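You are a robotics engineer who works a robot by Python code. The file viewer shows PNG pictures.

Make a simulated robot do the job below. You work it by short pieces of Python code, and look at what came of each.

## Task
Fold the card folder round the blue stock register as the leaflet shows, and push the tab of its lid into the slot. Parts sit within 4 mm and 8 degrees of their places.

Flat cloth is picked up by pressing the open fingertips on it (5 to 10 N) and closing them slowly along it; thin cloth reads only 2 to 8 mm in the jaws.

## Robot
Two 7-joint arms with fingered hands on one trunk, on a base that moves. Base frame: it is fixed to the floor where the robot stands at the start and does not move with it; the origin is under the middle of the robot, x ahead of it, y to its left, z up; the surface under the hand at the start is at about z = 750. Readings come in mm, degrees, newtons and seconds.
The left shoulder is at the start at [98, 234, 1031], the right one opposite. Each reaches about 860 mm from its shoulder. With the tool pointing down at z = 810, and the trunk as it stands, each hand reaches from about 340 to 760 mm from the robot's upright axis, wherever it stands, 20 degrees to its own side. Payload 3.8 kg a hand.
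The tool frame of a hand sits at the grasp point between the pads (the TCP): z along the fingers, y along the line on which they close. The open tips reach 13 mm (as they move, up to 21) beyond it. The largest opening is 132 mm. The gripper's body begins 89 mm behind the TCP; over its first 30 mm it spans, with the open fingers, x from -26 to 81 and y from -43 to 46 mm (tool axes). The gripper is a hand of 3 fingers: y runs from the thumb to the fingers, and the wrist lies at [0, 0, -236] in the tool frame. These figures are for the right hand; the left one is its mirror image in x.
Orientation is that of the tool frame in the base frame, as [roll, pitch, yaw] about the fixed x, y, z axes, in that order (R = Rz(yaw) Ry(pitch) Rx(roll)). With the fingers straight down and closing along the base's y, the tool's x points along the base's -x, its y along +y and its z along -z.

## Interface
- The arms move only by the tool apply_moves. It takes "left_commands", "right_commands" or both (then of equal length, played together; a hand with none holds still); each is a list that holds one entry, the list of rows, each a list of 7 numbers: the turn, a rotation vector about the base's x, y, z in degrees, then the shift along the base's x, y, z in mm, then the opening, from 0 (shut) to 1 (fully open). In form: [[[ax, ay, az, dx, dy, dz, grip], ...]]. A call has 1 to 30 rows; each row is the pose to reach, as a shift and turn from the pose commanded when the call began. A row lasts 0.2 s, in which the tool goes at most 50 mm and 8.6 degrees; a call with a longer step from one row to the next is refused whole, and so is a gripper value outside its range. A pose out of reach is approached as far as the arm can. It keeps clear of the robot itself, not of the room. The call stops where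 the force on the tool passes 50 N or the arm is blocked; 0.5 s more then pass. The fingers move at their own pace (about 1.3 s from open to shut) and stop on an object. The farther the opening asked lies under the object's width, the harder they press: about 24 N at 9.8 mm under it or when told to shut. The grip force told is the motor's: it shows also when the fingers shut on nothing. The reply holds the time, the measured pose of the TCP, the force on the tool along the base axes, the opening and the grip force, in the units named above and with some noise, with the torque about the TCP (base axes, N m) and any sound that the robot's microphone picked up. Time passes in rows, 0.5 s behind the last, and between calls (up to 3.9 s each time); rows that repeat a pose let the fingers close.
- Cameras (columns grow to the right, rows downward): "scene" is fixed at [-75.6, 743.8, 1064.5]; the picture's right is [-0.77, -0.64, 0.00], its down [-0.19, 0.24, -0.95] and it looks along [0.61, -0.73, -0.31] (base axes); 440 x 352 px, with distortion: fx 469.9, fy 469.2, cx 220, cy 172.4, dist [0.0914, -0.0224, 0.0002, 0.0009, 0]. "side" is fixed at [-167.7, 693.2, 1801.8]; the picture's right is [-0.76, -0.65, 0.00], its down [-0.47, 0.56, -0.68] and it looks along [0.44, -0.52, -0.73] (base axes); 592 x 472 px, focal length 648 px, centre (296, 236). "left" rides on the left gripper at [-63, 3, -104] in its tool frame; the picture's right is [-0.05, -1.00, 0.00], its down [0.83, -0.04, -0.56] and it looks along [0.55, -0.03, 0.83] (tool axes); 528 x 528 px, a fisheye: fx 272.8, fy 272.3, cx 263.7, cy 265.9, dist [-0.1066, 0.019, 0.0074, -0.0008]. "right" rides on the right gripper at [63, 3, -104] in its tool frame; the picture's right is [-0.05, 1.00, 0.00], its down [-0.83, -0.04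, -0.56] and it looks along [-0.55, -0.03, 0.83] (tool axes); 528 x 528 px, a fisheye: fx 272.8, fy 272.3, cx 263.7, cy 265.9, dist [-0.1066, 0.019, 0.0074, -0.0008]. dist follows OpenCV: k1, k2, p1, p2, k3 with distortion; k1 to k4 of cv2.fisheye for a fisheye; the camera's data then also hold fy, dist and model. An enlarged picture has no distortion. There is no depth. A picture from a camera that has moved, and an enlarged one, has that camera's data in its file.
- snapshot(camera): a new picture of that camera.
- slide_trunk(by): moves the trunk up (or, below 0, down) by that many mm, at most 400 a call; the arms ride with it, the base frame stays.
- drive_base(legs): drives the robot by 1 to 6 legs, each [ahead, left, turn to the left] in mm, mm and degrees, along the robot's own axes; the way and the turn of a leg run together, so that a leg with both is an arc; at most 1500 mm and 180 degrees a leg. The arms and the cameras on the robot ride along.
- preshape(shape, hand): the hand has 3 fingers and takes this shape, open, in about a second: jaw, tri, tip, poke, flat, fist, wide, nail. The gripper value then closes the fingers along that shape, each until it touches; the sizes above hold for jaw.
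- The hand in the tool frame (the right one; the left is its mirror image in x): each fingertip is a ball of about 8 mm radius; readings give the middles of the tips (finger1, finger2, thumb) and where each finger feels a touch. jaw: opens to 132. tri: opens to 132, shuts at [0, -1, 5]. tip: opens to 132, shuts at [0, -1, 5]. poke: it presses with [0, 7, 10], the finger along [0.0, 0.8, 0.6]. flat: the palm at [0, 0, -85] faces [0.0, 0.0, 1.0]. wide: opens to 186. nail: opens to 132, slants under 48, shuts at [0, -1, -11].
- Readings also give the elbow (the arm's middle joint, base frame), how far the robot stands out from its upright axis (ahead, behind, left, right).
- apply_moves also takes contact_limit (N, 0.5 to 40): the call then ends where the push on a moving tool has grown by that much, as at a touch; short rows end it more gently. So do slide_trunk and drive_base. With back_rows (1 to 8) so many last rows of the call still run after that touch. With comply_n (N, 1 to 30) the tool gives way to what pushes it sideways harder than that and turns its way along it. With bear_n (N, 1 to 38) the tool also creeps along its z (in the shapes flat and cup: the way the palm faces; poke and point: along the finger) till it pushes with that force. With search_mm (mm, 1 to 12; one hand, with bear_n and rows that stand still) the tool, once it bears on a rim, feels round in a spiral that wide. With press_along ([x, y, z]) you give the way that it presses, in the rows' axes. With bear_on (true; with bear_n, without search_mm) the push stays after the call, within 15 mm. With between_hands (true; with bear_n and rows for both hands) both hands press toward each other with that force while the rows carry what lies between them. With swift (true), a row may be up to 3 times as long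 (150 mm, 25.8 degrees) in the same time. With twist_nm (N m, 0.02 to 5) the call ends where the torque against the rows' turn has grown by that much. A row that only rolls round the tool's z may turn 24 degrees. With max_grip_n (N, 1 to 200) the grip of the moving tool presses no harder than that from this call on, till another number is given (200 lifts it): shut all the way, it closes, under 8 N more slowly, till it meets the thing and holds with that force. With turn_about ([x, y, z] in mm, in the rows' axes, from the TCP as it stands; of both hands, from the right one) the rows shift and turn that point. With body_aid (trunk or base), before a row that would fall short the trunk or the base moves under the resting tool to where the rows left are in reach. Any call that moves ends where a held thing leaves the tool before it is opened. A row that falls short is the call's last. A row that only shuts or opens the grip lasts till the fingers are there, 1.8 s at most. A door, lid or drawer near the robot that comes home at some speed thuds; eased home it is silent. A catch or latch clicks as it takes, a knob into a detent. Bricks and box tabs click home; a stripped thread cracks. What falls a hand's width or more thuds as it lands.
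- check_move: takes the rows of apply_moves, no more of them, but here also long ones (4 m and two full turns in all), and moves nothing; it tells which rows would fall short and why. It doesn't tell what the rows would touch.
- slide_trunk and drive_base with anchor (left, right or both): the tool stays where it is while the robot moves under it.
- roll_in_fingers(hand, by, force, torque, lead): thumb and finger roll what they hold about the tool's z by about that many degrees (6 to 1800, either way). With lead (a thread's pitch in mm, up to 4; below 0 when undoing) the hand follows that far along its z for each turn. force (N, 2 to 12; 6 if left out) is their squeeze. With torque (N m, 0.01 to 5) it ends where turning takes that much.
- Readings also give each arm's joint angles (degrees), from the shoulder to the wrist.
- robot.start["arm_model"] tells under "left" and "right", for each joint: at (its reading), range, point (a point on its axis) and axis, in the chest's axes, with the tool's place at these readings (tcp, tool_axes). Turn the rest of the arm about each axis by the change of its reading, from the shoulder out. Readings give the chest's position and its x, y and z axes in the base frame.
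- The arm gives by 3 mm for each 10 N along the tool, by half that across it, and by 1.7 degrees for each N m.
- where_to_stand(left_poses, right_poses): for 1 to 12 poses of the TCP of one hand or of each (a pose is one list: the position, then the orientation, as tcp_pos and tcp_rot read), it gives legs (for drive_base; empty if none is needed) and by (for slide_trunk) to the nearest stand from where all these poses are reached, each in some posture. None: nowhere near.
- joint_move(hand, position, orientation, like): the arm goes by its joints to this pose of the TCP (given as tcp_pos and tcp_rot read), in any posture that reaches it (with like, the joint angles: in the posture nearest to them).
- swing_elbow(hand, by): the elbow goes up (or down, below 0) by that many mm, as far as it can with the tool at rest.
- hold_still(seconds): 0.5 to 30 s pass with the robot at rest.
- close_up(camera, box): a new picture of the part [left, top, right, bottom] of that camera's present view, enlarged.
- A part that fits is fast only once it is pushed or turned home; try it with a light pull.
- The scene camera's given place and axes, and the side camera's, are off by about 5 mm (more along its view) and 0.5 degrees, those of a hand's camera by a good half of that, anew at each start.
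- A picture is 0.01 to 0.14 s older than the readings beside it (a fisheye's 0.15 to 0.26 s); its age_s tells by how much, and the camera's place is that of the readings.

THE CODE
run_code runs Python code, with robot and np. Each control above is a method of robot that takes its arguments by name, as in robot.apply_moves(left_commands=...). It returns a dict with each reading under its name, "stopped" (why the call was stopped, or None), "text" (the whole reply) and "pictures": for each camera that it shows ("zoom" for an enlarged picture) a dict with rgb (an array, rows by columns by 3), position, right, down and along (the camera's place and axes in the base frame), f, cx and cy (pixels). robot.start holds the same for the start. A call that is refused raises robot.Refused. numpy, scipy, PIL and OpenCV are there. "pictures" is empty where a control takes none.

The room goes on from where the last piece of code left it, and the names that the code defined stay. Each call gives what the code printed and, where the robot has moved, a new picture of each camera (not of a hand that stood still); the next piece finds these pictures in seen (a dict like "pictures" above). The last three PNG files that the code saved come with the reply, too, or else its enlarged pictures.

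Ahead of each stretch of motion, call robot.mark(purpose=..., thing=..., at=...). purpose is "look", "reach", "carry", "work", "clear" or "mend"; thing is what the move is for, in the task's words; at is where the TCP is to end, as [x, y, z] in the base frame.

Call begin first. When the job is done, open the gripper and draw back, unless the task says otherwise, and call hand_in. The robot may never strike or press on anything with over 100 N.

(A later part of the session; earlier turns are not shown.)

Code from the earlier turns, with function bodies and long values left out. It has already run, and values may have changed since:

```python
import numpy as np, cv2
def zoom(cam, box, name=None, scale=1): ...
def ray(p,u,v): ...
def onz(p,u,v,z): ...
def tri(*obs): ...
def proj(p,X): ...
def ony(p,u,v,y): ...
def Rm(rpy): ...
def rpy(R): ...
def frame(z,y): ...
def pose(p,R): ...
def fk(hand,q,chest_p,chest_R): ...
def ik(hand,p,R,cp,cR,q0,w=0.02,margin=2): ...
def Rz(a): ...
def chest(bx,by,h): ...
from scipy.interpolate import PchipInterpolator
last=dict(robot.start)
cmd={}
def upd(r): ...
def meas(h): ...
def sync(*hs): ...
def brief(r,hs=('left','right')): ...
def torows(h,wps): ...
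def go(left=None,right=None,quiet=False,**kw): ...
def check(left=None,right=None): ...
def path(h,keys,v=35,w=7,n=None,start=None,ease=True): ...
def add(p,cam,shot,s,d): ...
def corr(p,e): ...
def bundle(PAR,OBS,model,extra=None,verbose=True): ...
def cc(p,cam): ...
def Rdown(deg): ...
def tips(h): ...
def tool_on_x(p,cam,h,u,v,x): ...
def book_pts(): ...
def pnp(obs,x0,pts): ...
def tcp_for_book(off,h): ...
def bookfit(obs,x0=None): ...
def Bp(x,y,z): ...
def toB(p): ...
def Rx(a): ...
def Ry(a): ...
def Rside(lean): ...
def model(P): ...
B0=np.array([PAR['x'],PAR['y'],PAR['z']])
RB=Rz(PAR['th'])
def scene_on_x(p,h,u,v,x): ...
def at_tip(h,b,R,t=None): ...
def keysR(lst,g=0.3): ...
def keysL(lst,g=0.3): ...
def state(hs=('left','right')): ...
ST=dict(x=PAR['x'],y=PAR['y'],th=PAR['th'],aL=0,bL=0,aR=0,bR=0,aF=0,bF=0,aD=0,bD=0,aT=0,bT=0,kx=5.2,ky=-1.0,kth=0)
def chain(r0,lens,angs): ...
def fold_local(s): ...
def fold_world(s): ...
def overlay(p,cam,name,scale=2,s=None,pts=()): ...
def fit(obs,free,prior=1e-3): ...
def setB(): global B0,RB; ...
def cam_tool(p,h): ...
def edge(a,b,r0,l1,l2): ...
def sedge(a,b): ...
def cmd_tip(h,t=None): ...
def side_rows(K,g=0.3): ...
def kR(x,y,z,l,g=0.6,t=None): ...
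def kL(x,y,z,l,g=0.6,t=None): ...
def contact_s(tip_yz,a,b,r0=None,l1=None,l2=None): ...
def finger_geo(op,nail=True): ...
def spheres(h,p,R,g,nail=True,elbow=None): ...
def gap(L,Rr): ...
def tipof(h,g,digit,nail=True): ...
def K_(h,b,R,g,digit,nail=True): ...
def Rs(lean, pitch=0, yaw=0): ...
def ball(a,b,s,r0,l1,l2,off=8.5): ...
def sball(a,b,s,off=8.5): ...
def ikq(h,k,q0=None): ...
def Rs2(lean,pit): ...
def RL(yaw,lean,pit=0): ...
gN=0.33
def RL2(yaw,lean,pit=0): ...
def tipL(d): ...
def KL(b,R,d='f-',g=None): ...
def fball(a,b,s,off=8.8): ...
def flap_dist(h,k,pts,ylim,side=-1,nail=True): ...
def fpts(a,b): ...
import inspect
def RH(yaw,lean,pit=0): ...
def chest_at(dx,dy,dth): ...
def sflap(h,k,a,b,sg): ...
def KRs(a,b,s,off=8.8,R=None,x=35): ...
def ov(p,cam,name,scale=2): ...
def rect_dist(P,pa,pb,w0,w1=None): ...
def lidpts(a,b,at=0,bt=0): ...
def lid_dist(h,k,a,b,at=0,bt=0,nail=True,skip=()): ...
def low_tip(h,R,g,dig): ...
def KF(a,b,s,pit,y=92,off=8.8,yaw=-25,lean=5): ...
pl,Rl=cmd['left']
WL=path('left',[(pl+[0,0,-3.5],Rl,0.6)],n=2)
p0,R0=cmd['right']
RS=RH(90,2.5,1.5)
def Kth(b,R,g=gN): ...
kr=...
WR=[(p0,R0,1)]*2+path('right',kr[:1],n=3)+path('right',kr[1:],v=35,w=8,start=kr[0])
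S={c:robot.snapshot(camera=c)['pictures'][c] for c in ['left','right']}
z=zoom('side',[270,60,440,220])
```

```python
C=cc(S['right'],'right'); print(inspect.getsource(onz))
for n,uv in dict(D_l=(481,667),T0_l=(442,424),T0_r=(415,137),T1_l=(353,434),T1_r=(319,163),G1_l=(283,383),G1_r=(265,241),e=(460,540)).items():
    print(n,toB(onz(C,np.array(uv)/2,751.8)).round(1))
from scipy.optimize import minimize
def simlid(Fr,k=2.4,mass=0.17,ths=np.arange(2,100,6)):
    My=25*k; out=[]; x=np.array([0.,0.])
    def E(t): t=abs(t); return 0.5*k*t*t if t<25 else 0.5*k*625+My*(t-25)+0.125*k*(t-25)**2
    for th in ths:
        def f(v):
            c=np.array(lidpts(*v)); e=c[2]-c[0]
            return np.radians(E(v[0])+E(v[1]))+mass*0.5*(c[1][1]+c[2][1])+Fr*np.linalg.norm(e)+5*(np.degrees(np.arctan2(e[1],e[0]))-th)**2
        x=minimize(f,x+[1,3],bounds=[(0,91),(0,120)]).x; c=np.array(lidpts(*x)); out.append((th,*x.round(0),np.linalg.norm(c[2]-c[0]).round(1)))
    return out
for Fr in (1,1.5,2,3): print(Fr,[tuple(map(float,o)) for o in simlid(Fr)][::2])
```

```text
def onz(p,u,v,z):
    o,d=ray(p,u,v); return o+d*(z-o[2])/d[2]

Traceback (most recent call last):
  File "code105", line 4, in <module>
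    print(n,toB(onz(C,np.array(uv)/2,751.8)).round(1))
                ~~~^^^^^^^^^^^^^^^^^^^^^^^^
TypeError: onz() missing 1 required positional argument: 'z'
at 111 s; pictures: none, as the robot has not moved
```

```python
for n,uv in dict(D_l=(481,667),T0_l=(442,424),T0_r=(415,137),T1_l=(353,434),T1_r=(319,163),G1_l=(283,383),G1_r=(265,241),e=(460,540)).items():
    print(n,toB(onz(C,uv[0]/2,uv[1]/2,751.8)).round(1))
from scipy.optimize import minimize
def simlid(Fr,k=2.4,mass=0.17,ths=np.arange(2,100,6)):
    My=25*k; out=[]; x=np.array([0.,0.])
    def E(t): t=abs(t); return 0.5*k*t*t if t<25 else 0.5*k*625+My*(t-25)+0.125*k*(t-25)**2
    for th in ths:
        def f(v):
            c=np.array(lidpts(*v)); e=c[2]-c[0]
            return np.radians(E(v[0])+E(v[1]))+mass*0.5*(c[1][1]+c[2][1])+Fr*np.linalg.norm(e)+5*(np.degrees(np.arctan2(e[1],e[0]))-th)**2
        x=minimize(f,x+[1,3],bounds=[(0,91),(0,120)]).x; c=np.array(lidpts(*x)); out.append((th,*x.round(0),np.linalg.norm(c[2]-c[0]).round(1)))
    return out
for Fr in (1,1.5,2,3): print(Fr,[tuple(map(float,o)) for o in simlid(Fr)][::2])
z=zoom('right',[110,200,280,330],'a.png',2)
```

```text
D_l [277.2 110.3   0.8]
T0_l [277.3  32.    0.8]
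T0_r [277.1 -32.7   0.8]
T1_l [297.7  32.    0.8]
T1_r [297.  -31.3   0.8]
G1_l [312.1  17.2   0.8]
G1_r [310.9 -16.6   0.8]
e [277.   62.8   0.8]
1 [(2.0, 1.0, 2.0, 198.6), (14.0, 7.0, 8.0, 198.3), (26.0, 13.0, 15.0, 197.7), (38.0, 20.0, 22.0, 196.6), (50.0, 23.0, 32.0, 194.3), (62.0, 23.0, 46.0, 190.2), (74.0, 24.0, 59.0, 185.1), (86.0, 25.0, 71.0, 179.3), (98.0, 28.0, 81.0, 174.3)]
1.5 [(2.0, 0.0, 2.0, 198.6), (14.0, 6.0, 9.0, 198.3), (26.0, 12.0, 16.0, 197.5), (38.0, 18.0, 23.0, 196.4), (50.0, 19.0, 37.0, 193.1), (62.0, 18.0, 52.0, 188.0), (74.0, 18.0, 65.0, 182.1), (86.0, 19.0, 78.0, 175.8), (98.0, 20.0, 89.0, 169.6)]
2 [(2.0, 0.0, 2.0, 198.6), (14.0, 6.0, 10.0, 198.2), (26.0, 11.0, 17.0, 197.4), (38.0, 17.0, 25.0, 196.0), (50.0, 14.0, 43.0, 191.2), (62.0, 12.0, 58.0, 185.2), (74.0, 12.0, 72.0, 178.7), (86.0, 12.0, 85.0, 172.2), (98.0, 14.0, 96.0, 166.0)]
3 [(2.0, 0.0, 2.0, 198.6), (14.0, 4.0, 11.0, 198.1), (26.0, 9.0, 21.0, 196.9), (38.0, 6.0, 38.0, 192.9), (50.0, 1.0, 58.0, 185.4), (62.0, 0.0, 72.0, 178.8), (74.0, 0.0, 85.0, 172.0), (86.0, 0.0, 97.0, 165.1), (98.0, 2.0, 107.0, 159.7)]
at 111 s; pictures: a.png
```

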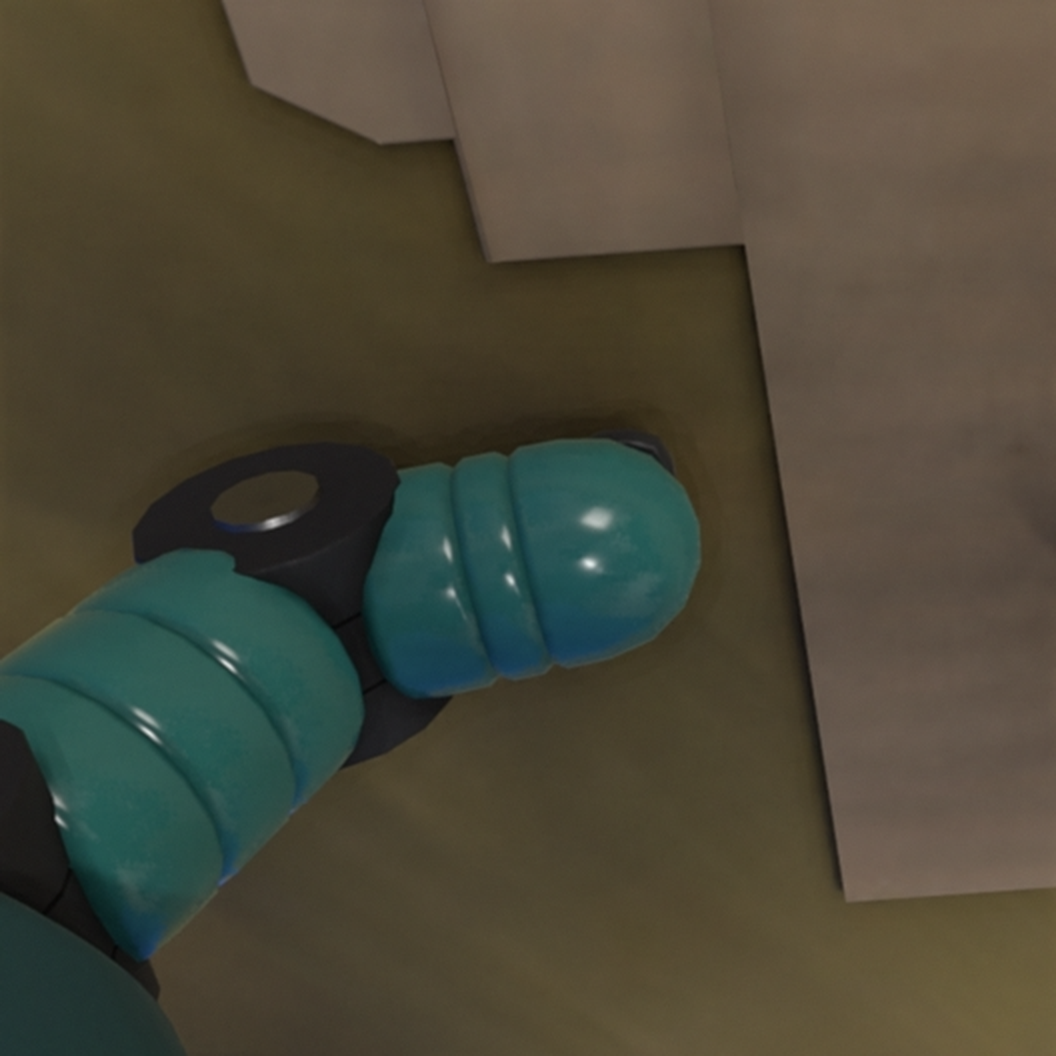

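```python
RS=RH(90,4,1)
pl,Rl=cmd['left']
k1=Kth((287,49.5,9.0),RS)
robot.mark(purpose='reach',thing='lid of the card folder',at=Kth((276.5,49.5,7),RS)[0].tolist())
r=go(left=path('left',[(pl+[0,0,-3],Rl,0.6)],n=2),right=path('right',[k1],n=2),quiet=True); state()
print(last['right_touch'])
k2=Kth((276.3,49.5,8.0),RS)
W=[Kth((286.5,49.5,8.0),RS)]*3+path('right',[k2],n=5,start=Kth((286.5,49.5,8.0),RS))+[k2]*3
r=go(right=W,bear_n=2.5,press_along=[0,0,-1]); state()
print(np.array(last['right_contact_force'])@RB)
z=zoom('right',[110,200,280,330],'a.png',2)
```

```text
left tips(B) [array([-14.3, 177.2,  52.1]), array([-27.1, 183.6,  31.3]), array([-56.6,  90.2,  39.8])] F [0.1, 0.1, 7.3] T [-0.28, 0.3, -0.05]
right tips(B) [array([226.7,  37.2,  11. ]), array([226.7,  61.5,  12.1]), array([286.8,  49.4,   8.2])] F [0.6, -0.7, 1.4] T [0.0, -0.02, -0.03]
[None, [-15.6, 79.7, 10.9], [-5.1, -80.2, 12.7]]
t 114.8 stopped: None
  right [709.1, -395.7, 749.9] [176.5, 1.2, -120.8] F [8.0, -4.4, 3.0] open 46.5 gf 0.1 tips [[12.1, 30.0, -10.7], [-12.2, 30.1, -11.3], [0.7, -31.7, -10.8]] q [108.7, 48.8, -73.1, 42.0, 93.4, -86.5, -119.6]
  | left_touch: [-, -, [5.8, -54.0, 12.7]]
  | right_touch: [-, -, [0.6, -26.8, -2.7]]
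  | right joints allow a turn about the tool's z of: [290.0, -50.0]
left tips(B) [array([-13.5, 176.8,  50. ]), array([-26.3, 183.2,  29.3]), array([-55.9,  89.8,  37.8])] F [-2.1, 2.4, 9.6] T [-0.37, 0.37, -0.15]
right tips(B) [array([219.5,  36.2,  11.2]), array([219.6,  60.5,  12.3]), array([281.2,  47.2,   7.7])] F [8.0, -4.4, 3.0] T [-0.05, -0.07, -0.02]
[9.1 0.2 3. ]
at 115 s; pictures: scene, right, side, a.png
```

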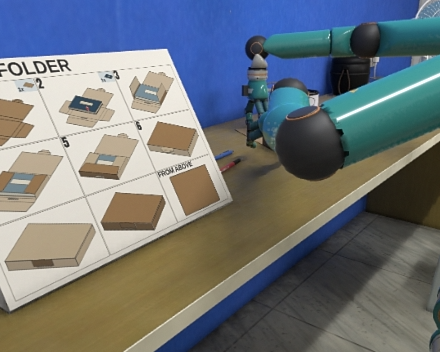

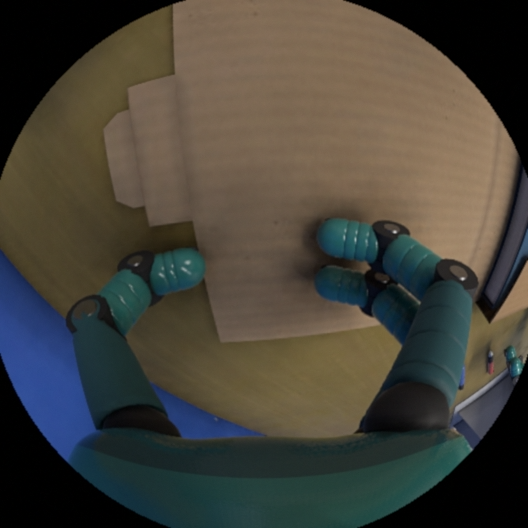

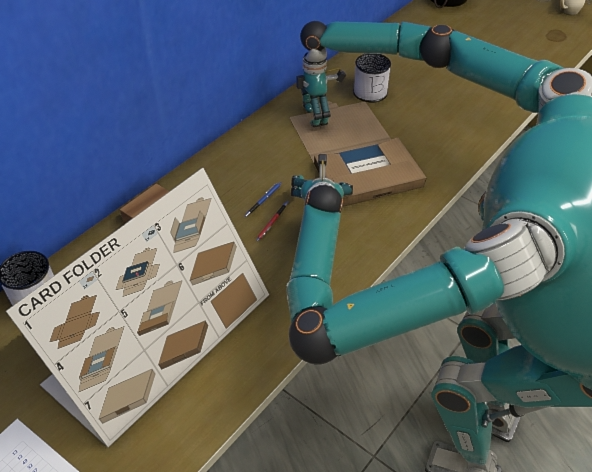

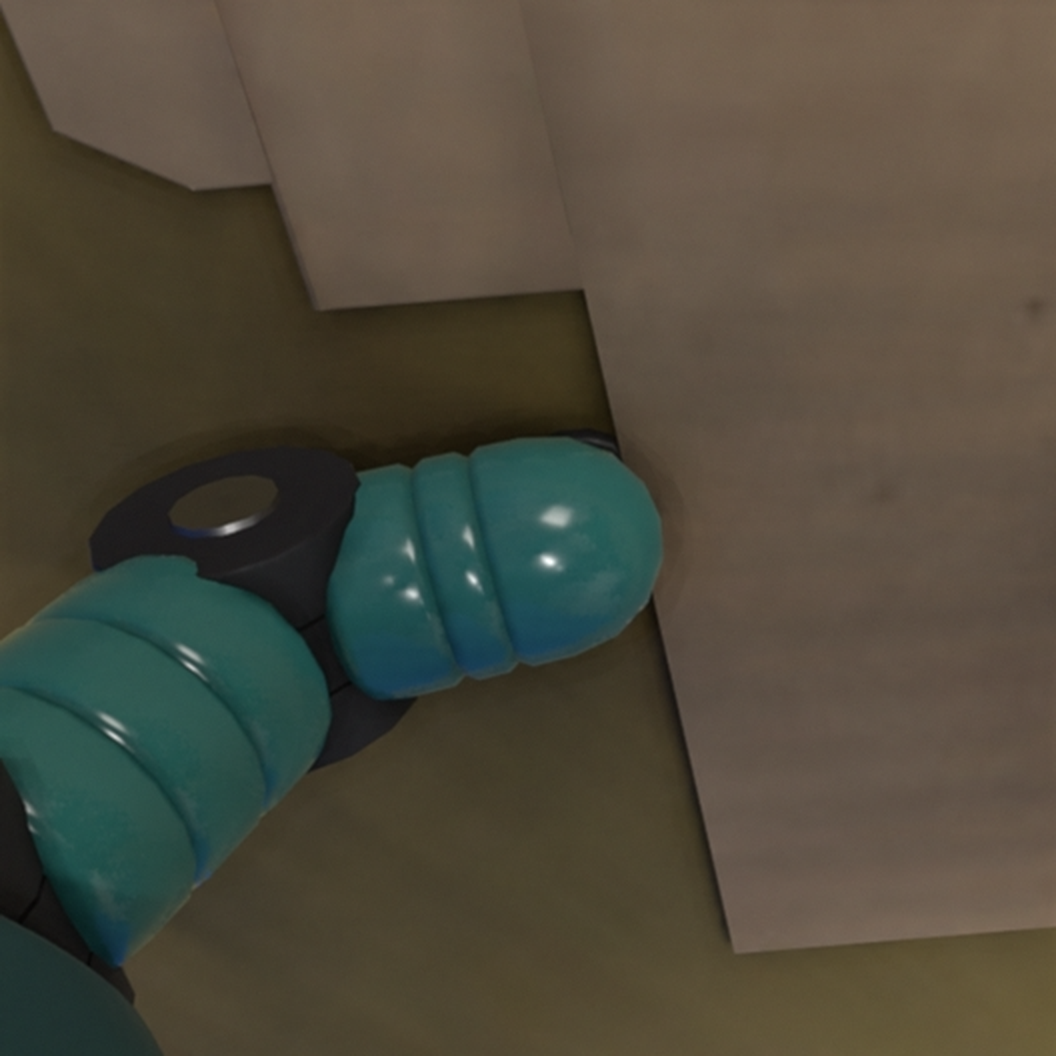

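```python
pm,_=meas('right'); pc=k2[0].copy(); pc[2]=pm[2]-0.9; cmd['right']=(pc,RS)
NT=np.array([0,-25.3,-3.9])
N0=toB(pc+RS@NT); print(N0)
HX=N0[0]+4.9-198.6; HZ=N0[2]+1.2
TH=[0,2,5,14,26,38,50,62,74,84]; RHO=[193.7,194.6,195.1,195.1,194.5,192.7,187.0,180.5,174.0,169.0]; LE=[4,4,4,4,5,8,13,20,28,35]
def Klid(th):
    rho=float(PchipInterpolator(TH,RHO)(th)); R=RH(90,float(PchipInterpolator(TH,LE)(th)),1); a=np.radians(th)
    return (Bp(HX+rho*np.cos(a),N0[1]+min(th,20)*0.1,HZ+rho*np.sin(a))-R@NT,R,gN)
ths=[0.6,1.8,3.6,6,9,12.5,16.5,20.5,24.5,28.5,32.5,36.5,40,43,45]
W=[Klid(t) for t in ths]
c=check(right=W)
if 'every row' in c['text']:
    robot.mark(purpose='work',thing='lid of the card folder',at=Klid(84)[0].tolist())
    r=go(right=W); state(); print(np.array(last['right_contact_force'])@RB)
    z=zoom('right',[110,200,280,330],'a.png',2)
```

```text
[270.8  49.6   0.1]
every row is in reach
right fingertips at the last pose, as now bent (base frame): [[626.0, -358.0, 903.0], [638.0, -337.0, 904.0], [685.0, -378.0, 892.0]]
t 118.3 stopped: None
  right [656.1, -360.8, 887.0] [169.5, 1.1, -120.7] F [0.0, 0.1, -0.4] open 42.6 gf 0.0 tips [[12.1, 30.0, -10.7], [-12.2, 30.1, -11.3], [0.2, -30.8, -12.6]] q [118.0, 54.4, -68.1, 53.5, 100.5, -102.3, -108.9]
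  | left_touch: [-, -, [5.4, -54.1, 12.2]]
  | right joints allow a turn about the tool's z of: [280.0, -60.0]
left tips(B) [array([-13.4, 176.4,  50.2]), array([-26.2, 182.8,  29.4]), array([-56. ,  89.5,  37.9])] F [-1.7, 0.8, 8.3] T [-0.31, 0.31, -0.11]
right tips(B) [array([157.9,  39.4, 151.8]), array([158.1,  63.7, 152.8]), array([218.1,  51.1, 142.8])] F [0.0, 0.1, -0.4] T [0.02, 0.0, -0.01]
[-0.1  0.1 -0.4]
at 118 s; pictures: scene, right, side, a.png
```

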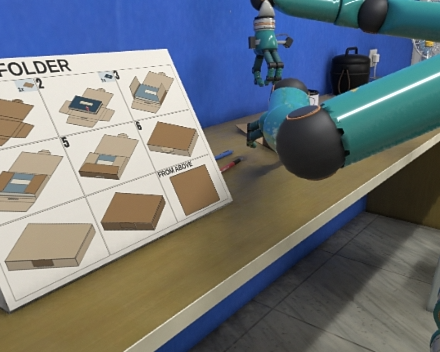

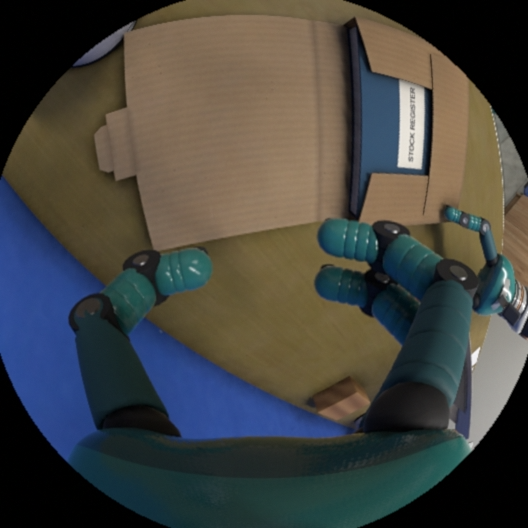

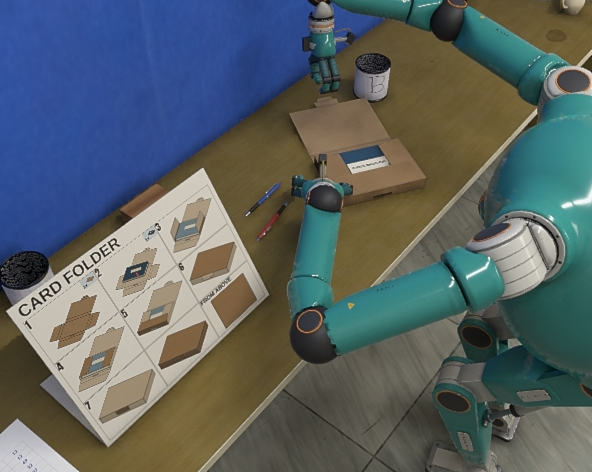

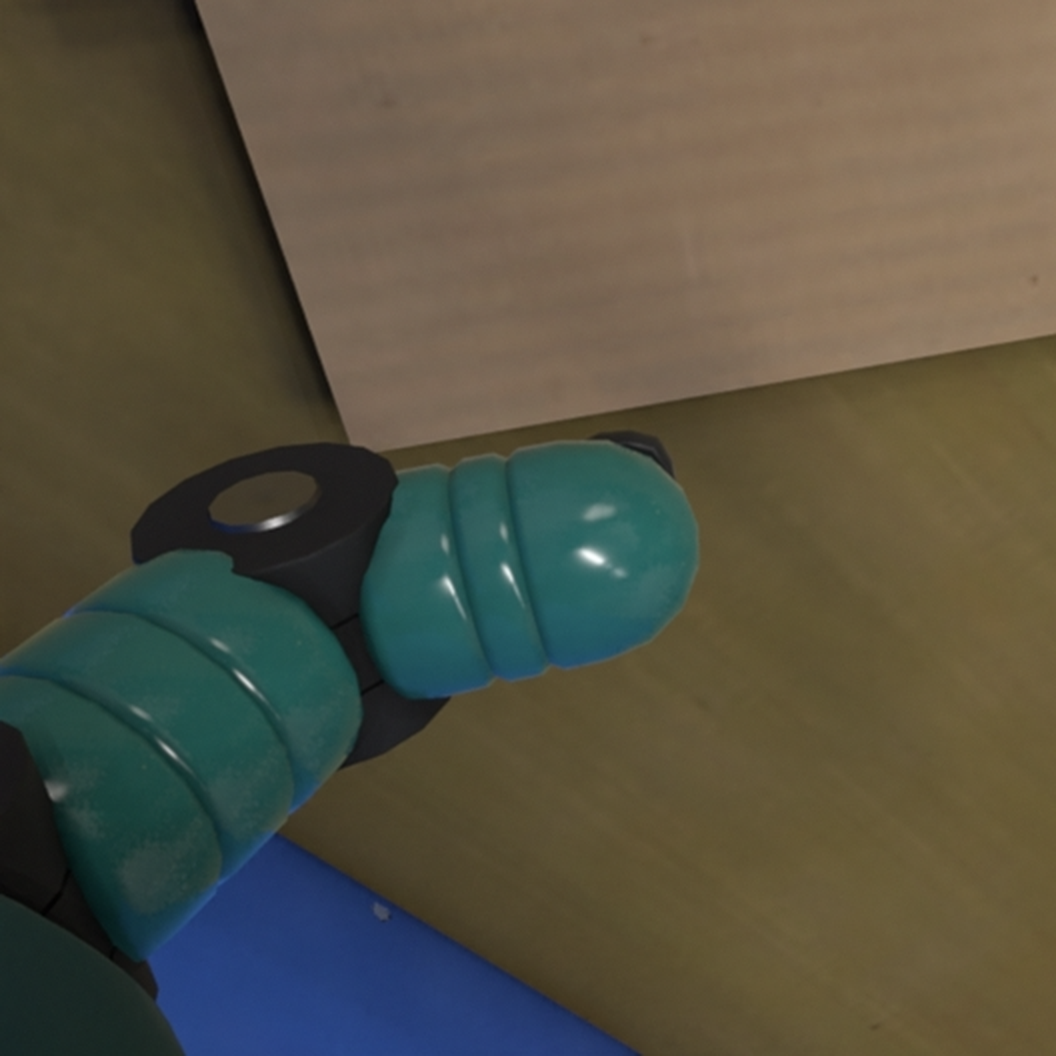

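```python
S={c:robot.snapshot(camera=c)['pictures'][c] for c in ['left','right']}
ov(S['right'],'right','a.png')
zl=zoom('left',[190,20,400,180]); overlay(zl,'left','b.png',2)
zs=zoom('side',[270,70,440,210]); overlay(zs,'side','c.png',2)
```

```text
at 118 s; pictures: a.png, b.png, c.png
```

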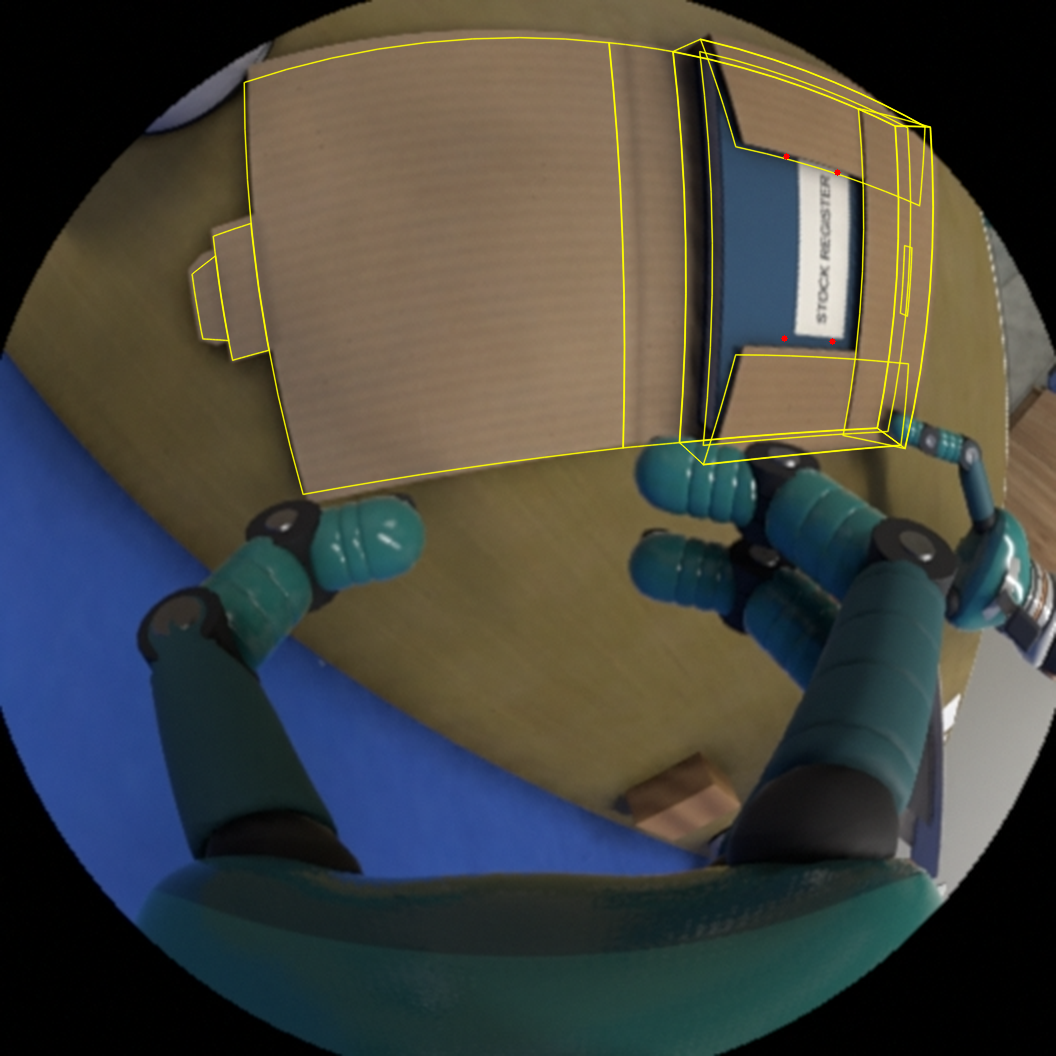

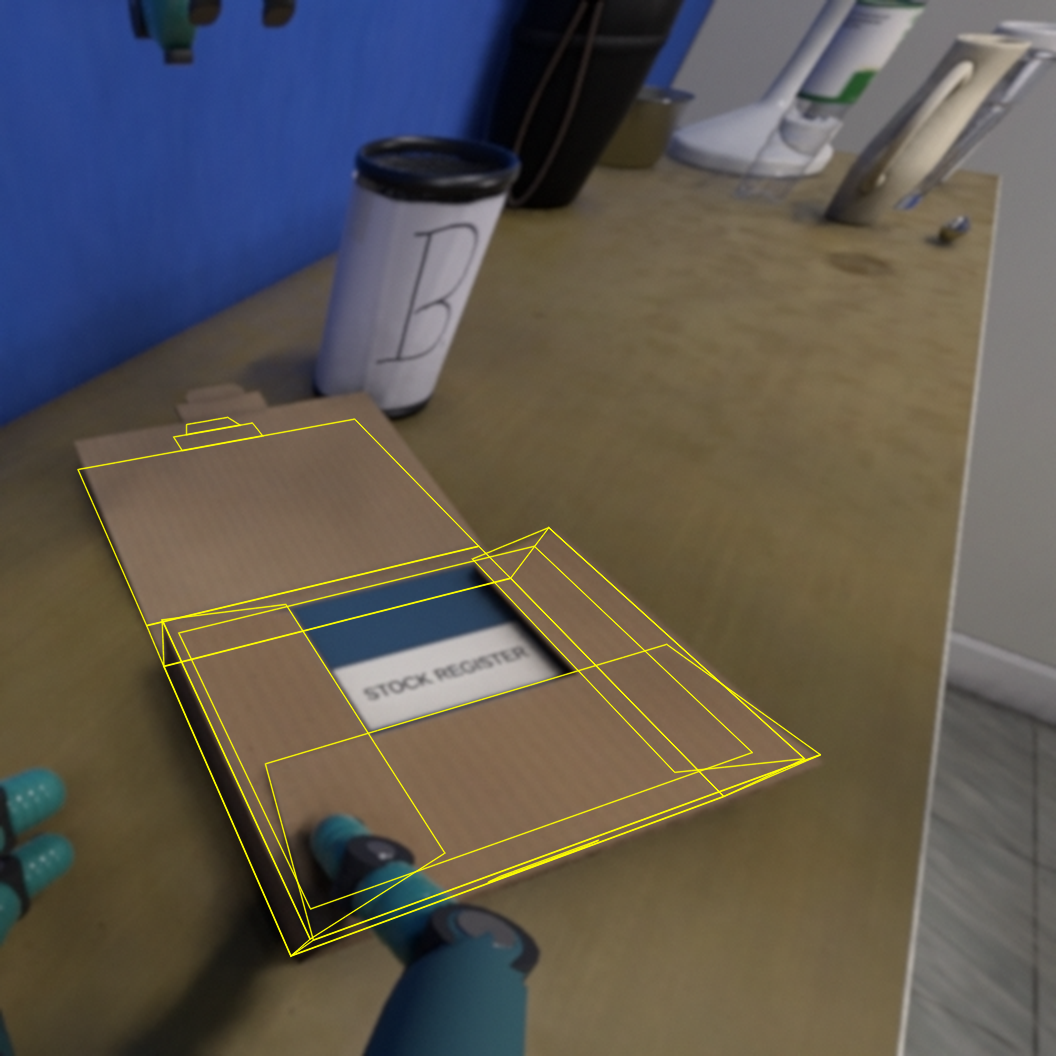

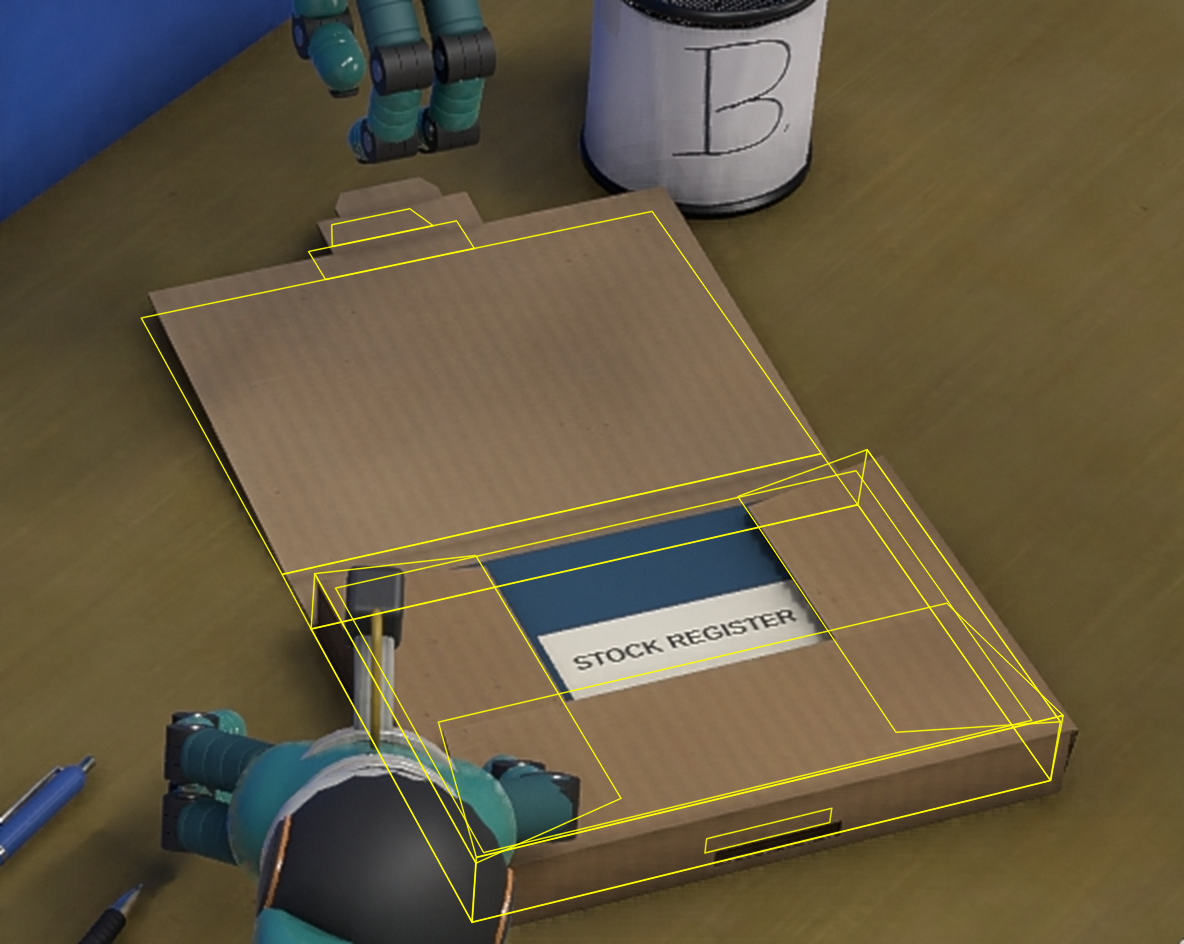

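```python
ST.update(aD=0,bD=7)
fit([(zs,'side',2,{'D_l':(149,293),'D_r':(662,186),'T1_l':(318,224),'T1_r':(466,193),'G1_l':(341,193),'G1_r':(420,178),'Fc_r':(1078,730),'b_fr':(1060,790),'so_l':(714,851),'so_r':(842,822),'si_l':(713,863),'si_r':(840,833),'Rc_b':(882,457),'Lb_bl':(539,637)}),
 (zl,'left',2,{'D_l':(74,441),'D_r':(363,393),'T1_l':(177,406),'T1_r':(260,391),'Fc_r':(818,760),'Lb_bl':(333,669),'L_b':(290,606)}),
 (S['right'],'right',2,{'D_l':(313,501),'D_r':(249,64),'T1_l':(232,360),'T1_r':(211,229),'Rc_b':(710,36),'R_b':(746,144),'L_b':(743,346),'Lb_bl':(795,334),'Lb_fl':(843,337)})],['x','y','th','bD','aR','bR','aL','bL','aF','kx','ky'])
setB(); print(np.round(lidpts(0,ST['bD']),1)); state()
```

```text
{'x': 464.5, 'y': -309.0, 'th': -30.4, 'bD': 5.6, 'aR': 84.5, 'bR': 93.4, 'aL': 93.7, 'bL': 83.4, 'aF': 98.1, 'kx': 5.5, 'ky': -3.5} rms mm 1.72 [('Fc_r', [-4.4, -4.1]), ('so_l', [-0.7, -1.8]), ('so_r', [-1.6, -2.3]), ('D_l', [0.8, 2.0]), ('D_r', [5.8, -0.8]), ('Fc_r', [4.0, -1.6]), ('Lb_bl', [1.4, 3.0]), ('L_b', [2.5, 2.0]), ('D_l', [-2.0, 2.9]), ('D_r', [-1.0, 1.8]), ('T1_l', [-0.0, 2.5]), ('L_b', [1.6, 2.6]), ('Lb_bl', [-2.0, -0.1]), ('Lb_fl', [-2.5, 0.4])]
[[ 81.2   0. ]
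 [113.8   0. ]
 [279.   16.1]
 [298.8  18.1]
 [312.7  19.4]]
left tips(B) [array([ -7.6, 176.9,  50.2]), array([-20.4, 183.3,  29.4]), array([-50.2,  90. ,  37.9])] F [-1.7, 0.8, 8.3] T [-0.31, 0.31, -0.11]
right tips(B) [array([163.8,  40.1, 151.8]), array([163.9,  64.4, 152.8]), array([224. ,  51.9, 142.8])] F [0.0, 0.1, -0.4] T [0.02, 0.0, -0.01]
at 118 s; pictures: none, as the robot has not moved
```

```python
ST0=dict(ST)
obsS=(zs,'side',2,{'D_l':(149,293),'D_r':(662,186),'T1_l':(318,224),'T1_r':(466,193),'G1_l':(341,193),'G1_r':(420,178),'Fc_r':(1078,730),'b_fr':(1060,790),'so_l':(714,851),'so_r':(842,822),'si_l':(713,863),'si_r':(840,833),'Rc_b':(882,457),'Lb_bl':(539,637)})
obsL=(zl,'left',2,{'D_l':(74,441),'D_r':(363,393),'T1_l':(177,406),'T1_r':(260,391),'Fc_r':(818,760),'Lb_bl':(333,669),'L_b':(290,606)})
obsR=(S['right'],'right',2,{'D_l':(313,501),'D_r':(249,64),'T1_l':(232,360),'T1_r':(211,229),'Rc_b':(710,36),'R_b':(746,144),'L_b':(743,346),'Lb_bl':(795,334),'Lb_fl':(843,337)})
for o in (obsS,obsL,obsR):
    ST.update(ST0); ST.update(aF=90,kx=3.9,ky=-1.4,aL=91,bL=87,aR=87,bR=91)
    fit([o],['x','y','th','bD'])
    print('   edge z',round(lidpts(0,ST['bD'])[2][1],1))
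print({k:zl[k] for k in zl if k!='rgb'})
print({k:S['left'][k] for k in S['left'] if k!='rgb'})
ov(S['left'],'left','a.png')
```

```text
{'x': 463.8, 'y': -309.3, 'th': -30.4, 'bD': 5.6} rms mm 0.68 [('Lb_bl', [-0.6, 1.8])]
   edge z 16.3
{'x': 469.4, 'y': -311.2, 'th': -30.8, 'bD': 5.0} rms mm 1.78 [('D_r', [2.7, -0.9]), ('T1_l', [-1.6, -0.3]), ('Fc_r', [2.9, -1.7]), ('Lb_bl', [-3.4, 0.5]), ('L_b', [-2.1, -1.1])]
   edge z 14.6
{'x': 462.8, 'y': -310.9, 'th': -30.3, 'bD': 5.1} rms mm 0.88 [('D_l', [-1.6, 0.5]), ('R_b', [0.2, -1.5]), ('L_b', [1.8, 1.3])]
   edge z 14.8
{'position': array([ 471.2, -132.7,  906.4]), 'right': array([-0.8, -0.6,  0. ]), 'down': array([-0.6,  0.7, -0.4]), 'along': array([ 0.2, -0.3, -0.9]), 'f': 201.5, 'cx': 95.7, 'cy': 432.0, 'age_s': 0.166}
{'position': array([ 471.2, -132.7,  906.4]), 'right': array([-0.8, -0.6,  0. ]), 'down': array([-0.6,  0.7, -0.4]), 'along': array([ 0.2, -0.3, -0.9]), 'f': 272.8, 'cx': 263.7, 'cy': 265.9, 'fy': 272.3, 'dist': array([-0.1,  0. ,  0. , -0. ]), 'model': 'fisheye', 'age_s': 0.166}
at 118 s; pictures: a.png
```

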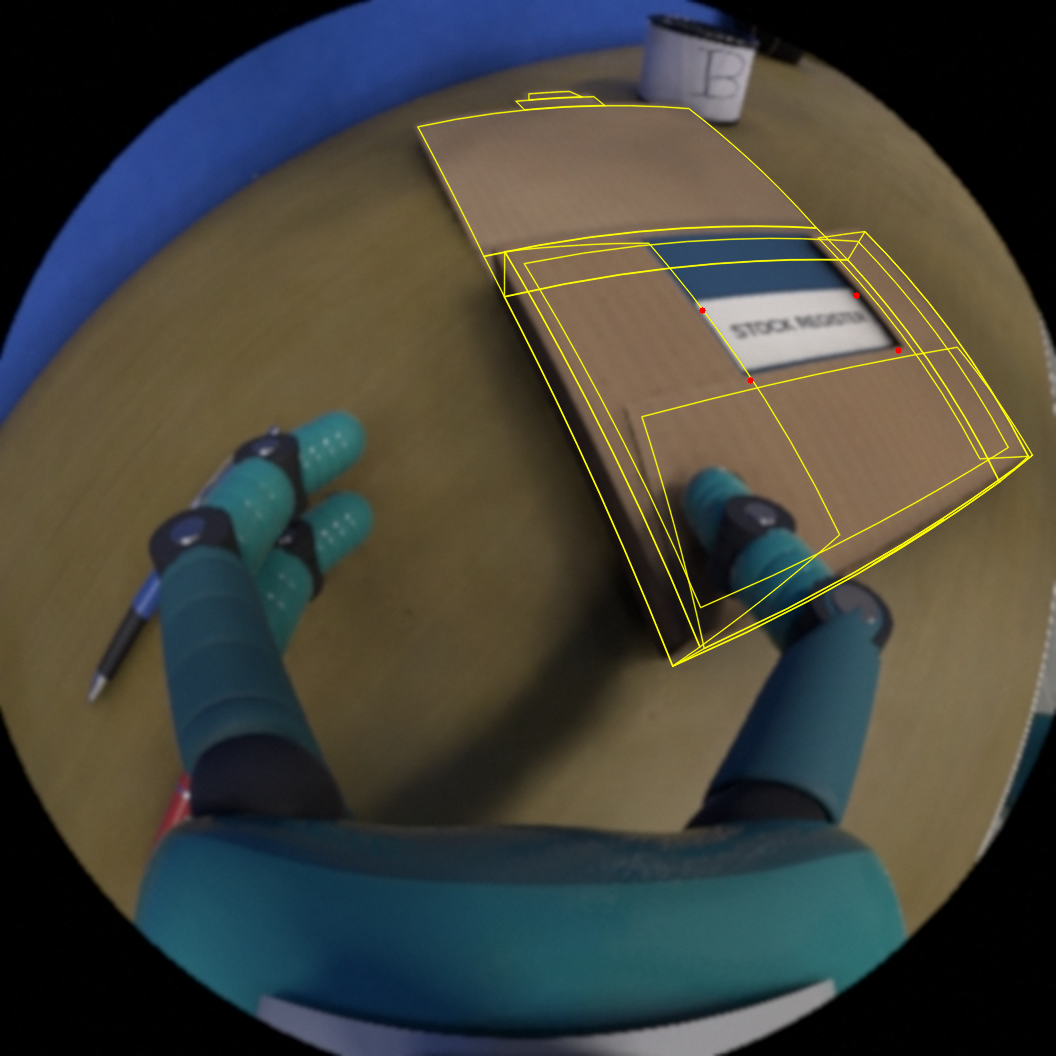

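```python
ST.update(ST0); ST.update(x=464.3,y=-309.8,th=-30.4,bD=5.3,aF=91,bF=90,kx=3.9,ky=-1.4,aL=91,bL=87,aR=86,bR=92); setB()
RS2=RH(90,8,7)
ka=[Kth((272,51,75),RH(90,8,6)),Kth((292,52,32),RS2),Kth((293,52,12),RS2)]
W=path('right',ka,v=28,w=6)
for k in W: print(toB(k[0]+k[1]@[0,-30.2,-12]).round(0),lid_dist('right',k,0,5.3))
c=check(right=W); print(ikq('right',W[-1]))
if 'every row' in c['text']:
    robot.mark(purpose='mend',thing='lid of the card folder',at=W[-1][0].tolist())
    r=go(right=W+[W[-1]]); state()
    S={c:robot.snapshot(camera=c)['pictures'][c] for c in ['right']}
    ov(S['right'],'right','a.png')
```

```text
[231.  52. 134.] (112.8, 'th_dist')
[247.  52. 114.] (91.4, 'th_dist')
[261.  51.  93.] (68.9, 'th_dist')
[274.  51.  71.] (45.8, 'th_dist')
[288.  52.  48.] (23.1, 'th_dist')
[293.  52.  23.] (5.4, 'th_dist')
[293.  52.  12.] (-2.6, 'f_dist')
every row is in reach
right fingertips at the last pose, as now bent (base frame): [[685.0, -394.0, 769.0], [697.0, -373.0, 772.0], [744.0, -414.0, 763.0]]
(array([ 107.,   48.,  -69.,   36.,   97.,  -86., -127.]), np.float64(0.0), np.float64(0.0), array([294.,  24., 237.]))
t 120.3 stopped: None
  right [717.3, -397.6, 755.5] [172.0, 6.8, -120.4] F [-0.2, 0.1, 0.0] open 42.6 gf 0.0 tips [[12.1, 30.0, -10.7], [-12.2, 30.1, -11.3], [0.2, -30.8, -12.6]] q [106.6, 47.8, -66.1, 35.2, 94.7, -87.1, -127.2]
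  | left_touch: [-, -, [5.1, -53.8, 12.1]]
  | right joints allow a turn about the tool's z of: [300.0, -40.0]
left tips(B) [array([ -7.9, 177.7,  50.1]), array([-20.7, 184.1,  29.4]), array([-50.1,  90.6,  37.7])] F [-2.1, 0.6, 8.0] T [-0.31, 0.29, -0.11]
right tips(B) [array([234.4,  38.5,  17.7]), array([234.4,  62.6,  21.2]), array([294.9,  51.1,  12.6])] F [-0.2, 0.1, 0.0] T [-0.01, 0.0, -0.02]
at 120 s; pictures: scene, right, side, a.png
```

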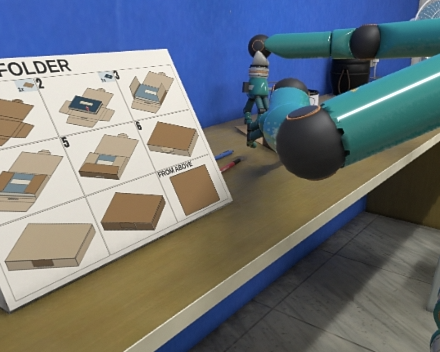

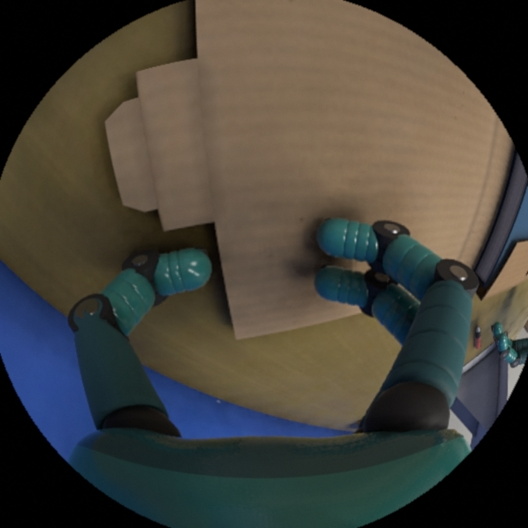

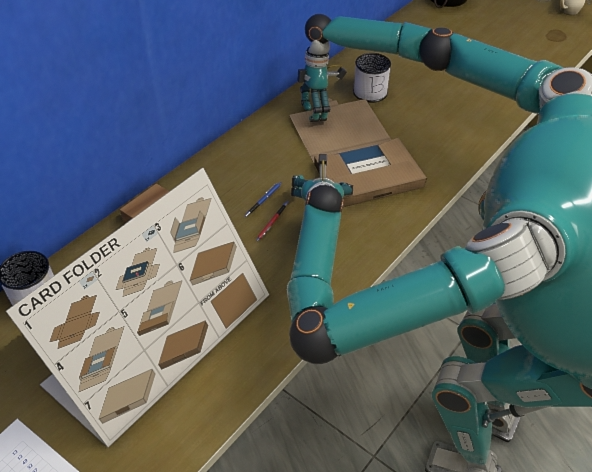

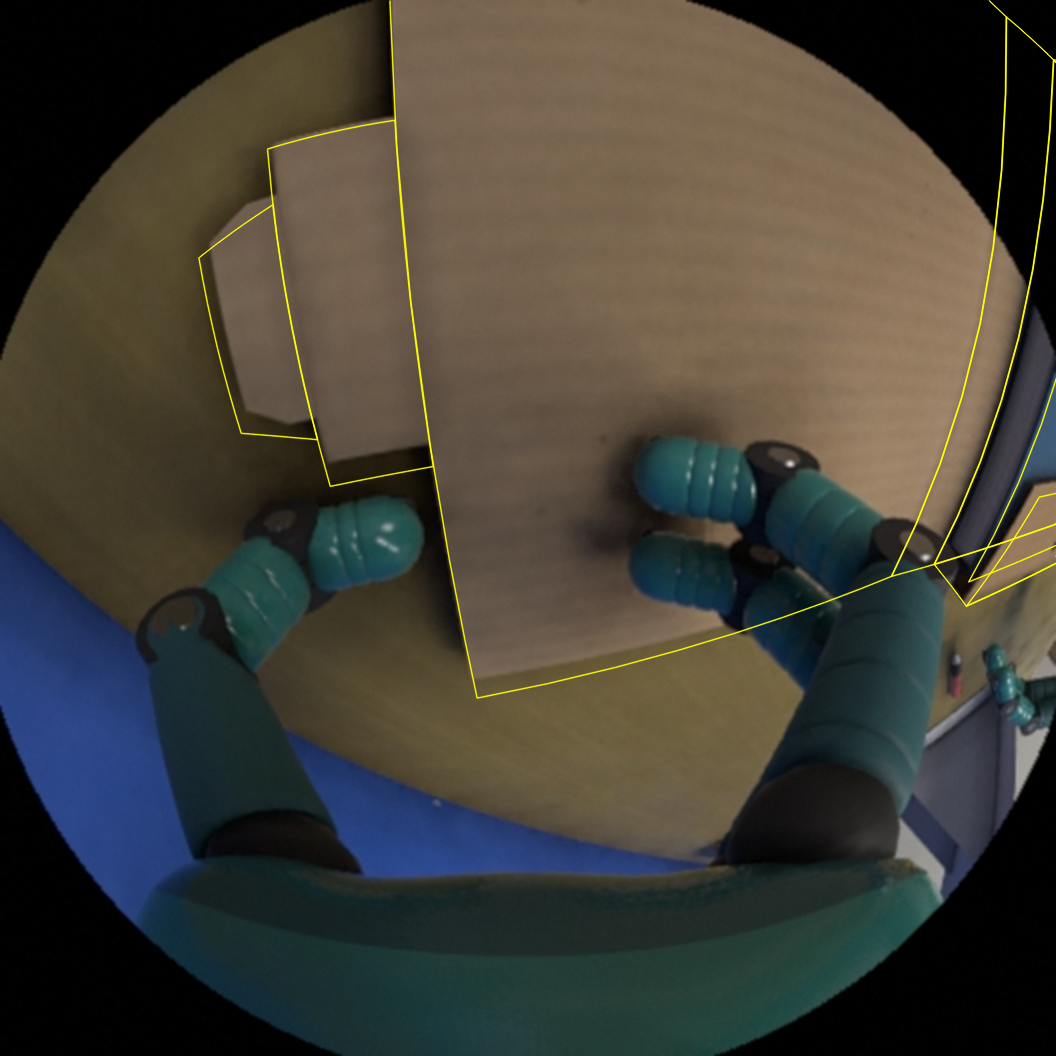

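```python
keep=dict(ST)
fit([(S['right'],'right',2,{'D_l':(475,680),'T0_l':(429,444),'T0_r':(395,117),'T1_l':(328,461),'T1_r':(274,144),'G1_l':(248,411),'G1_r':(210,243)})],['x','y','bD'])
W_=fold_world(ST); print('edge',toB(W_['T0_l']),'TCP',toB(meas('right')[0]),'cmd',toB(cmd['right'][0])); ST.update(keep)
print(toB(meas('right')[0]+meas('right')[1]@[0,-30.2,-12]))
zl=zoom('left',[220,20,330,90],'a.png',2); zs=zoom('side',[285,85,375,145],'b.png',2)
```

```text
{'x': 463.6, 'y': -311.0, 'bD': 3.4} rms mm 0.26 []
edge [279.5  30.7  10.6] TCP [262.6  52.3   4.5] cmd [261.4  52.9   4.4]
[294.2  51.4  12.1]
at 120 s; pictures: a.png, b.png
```

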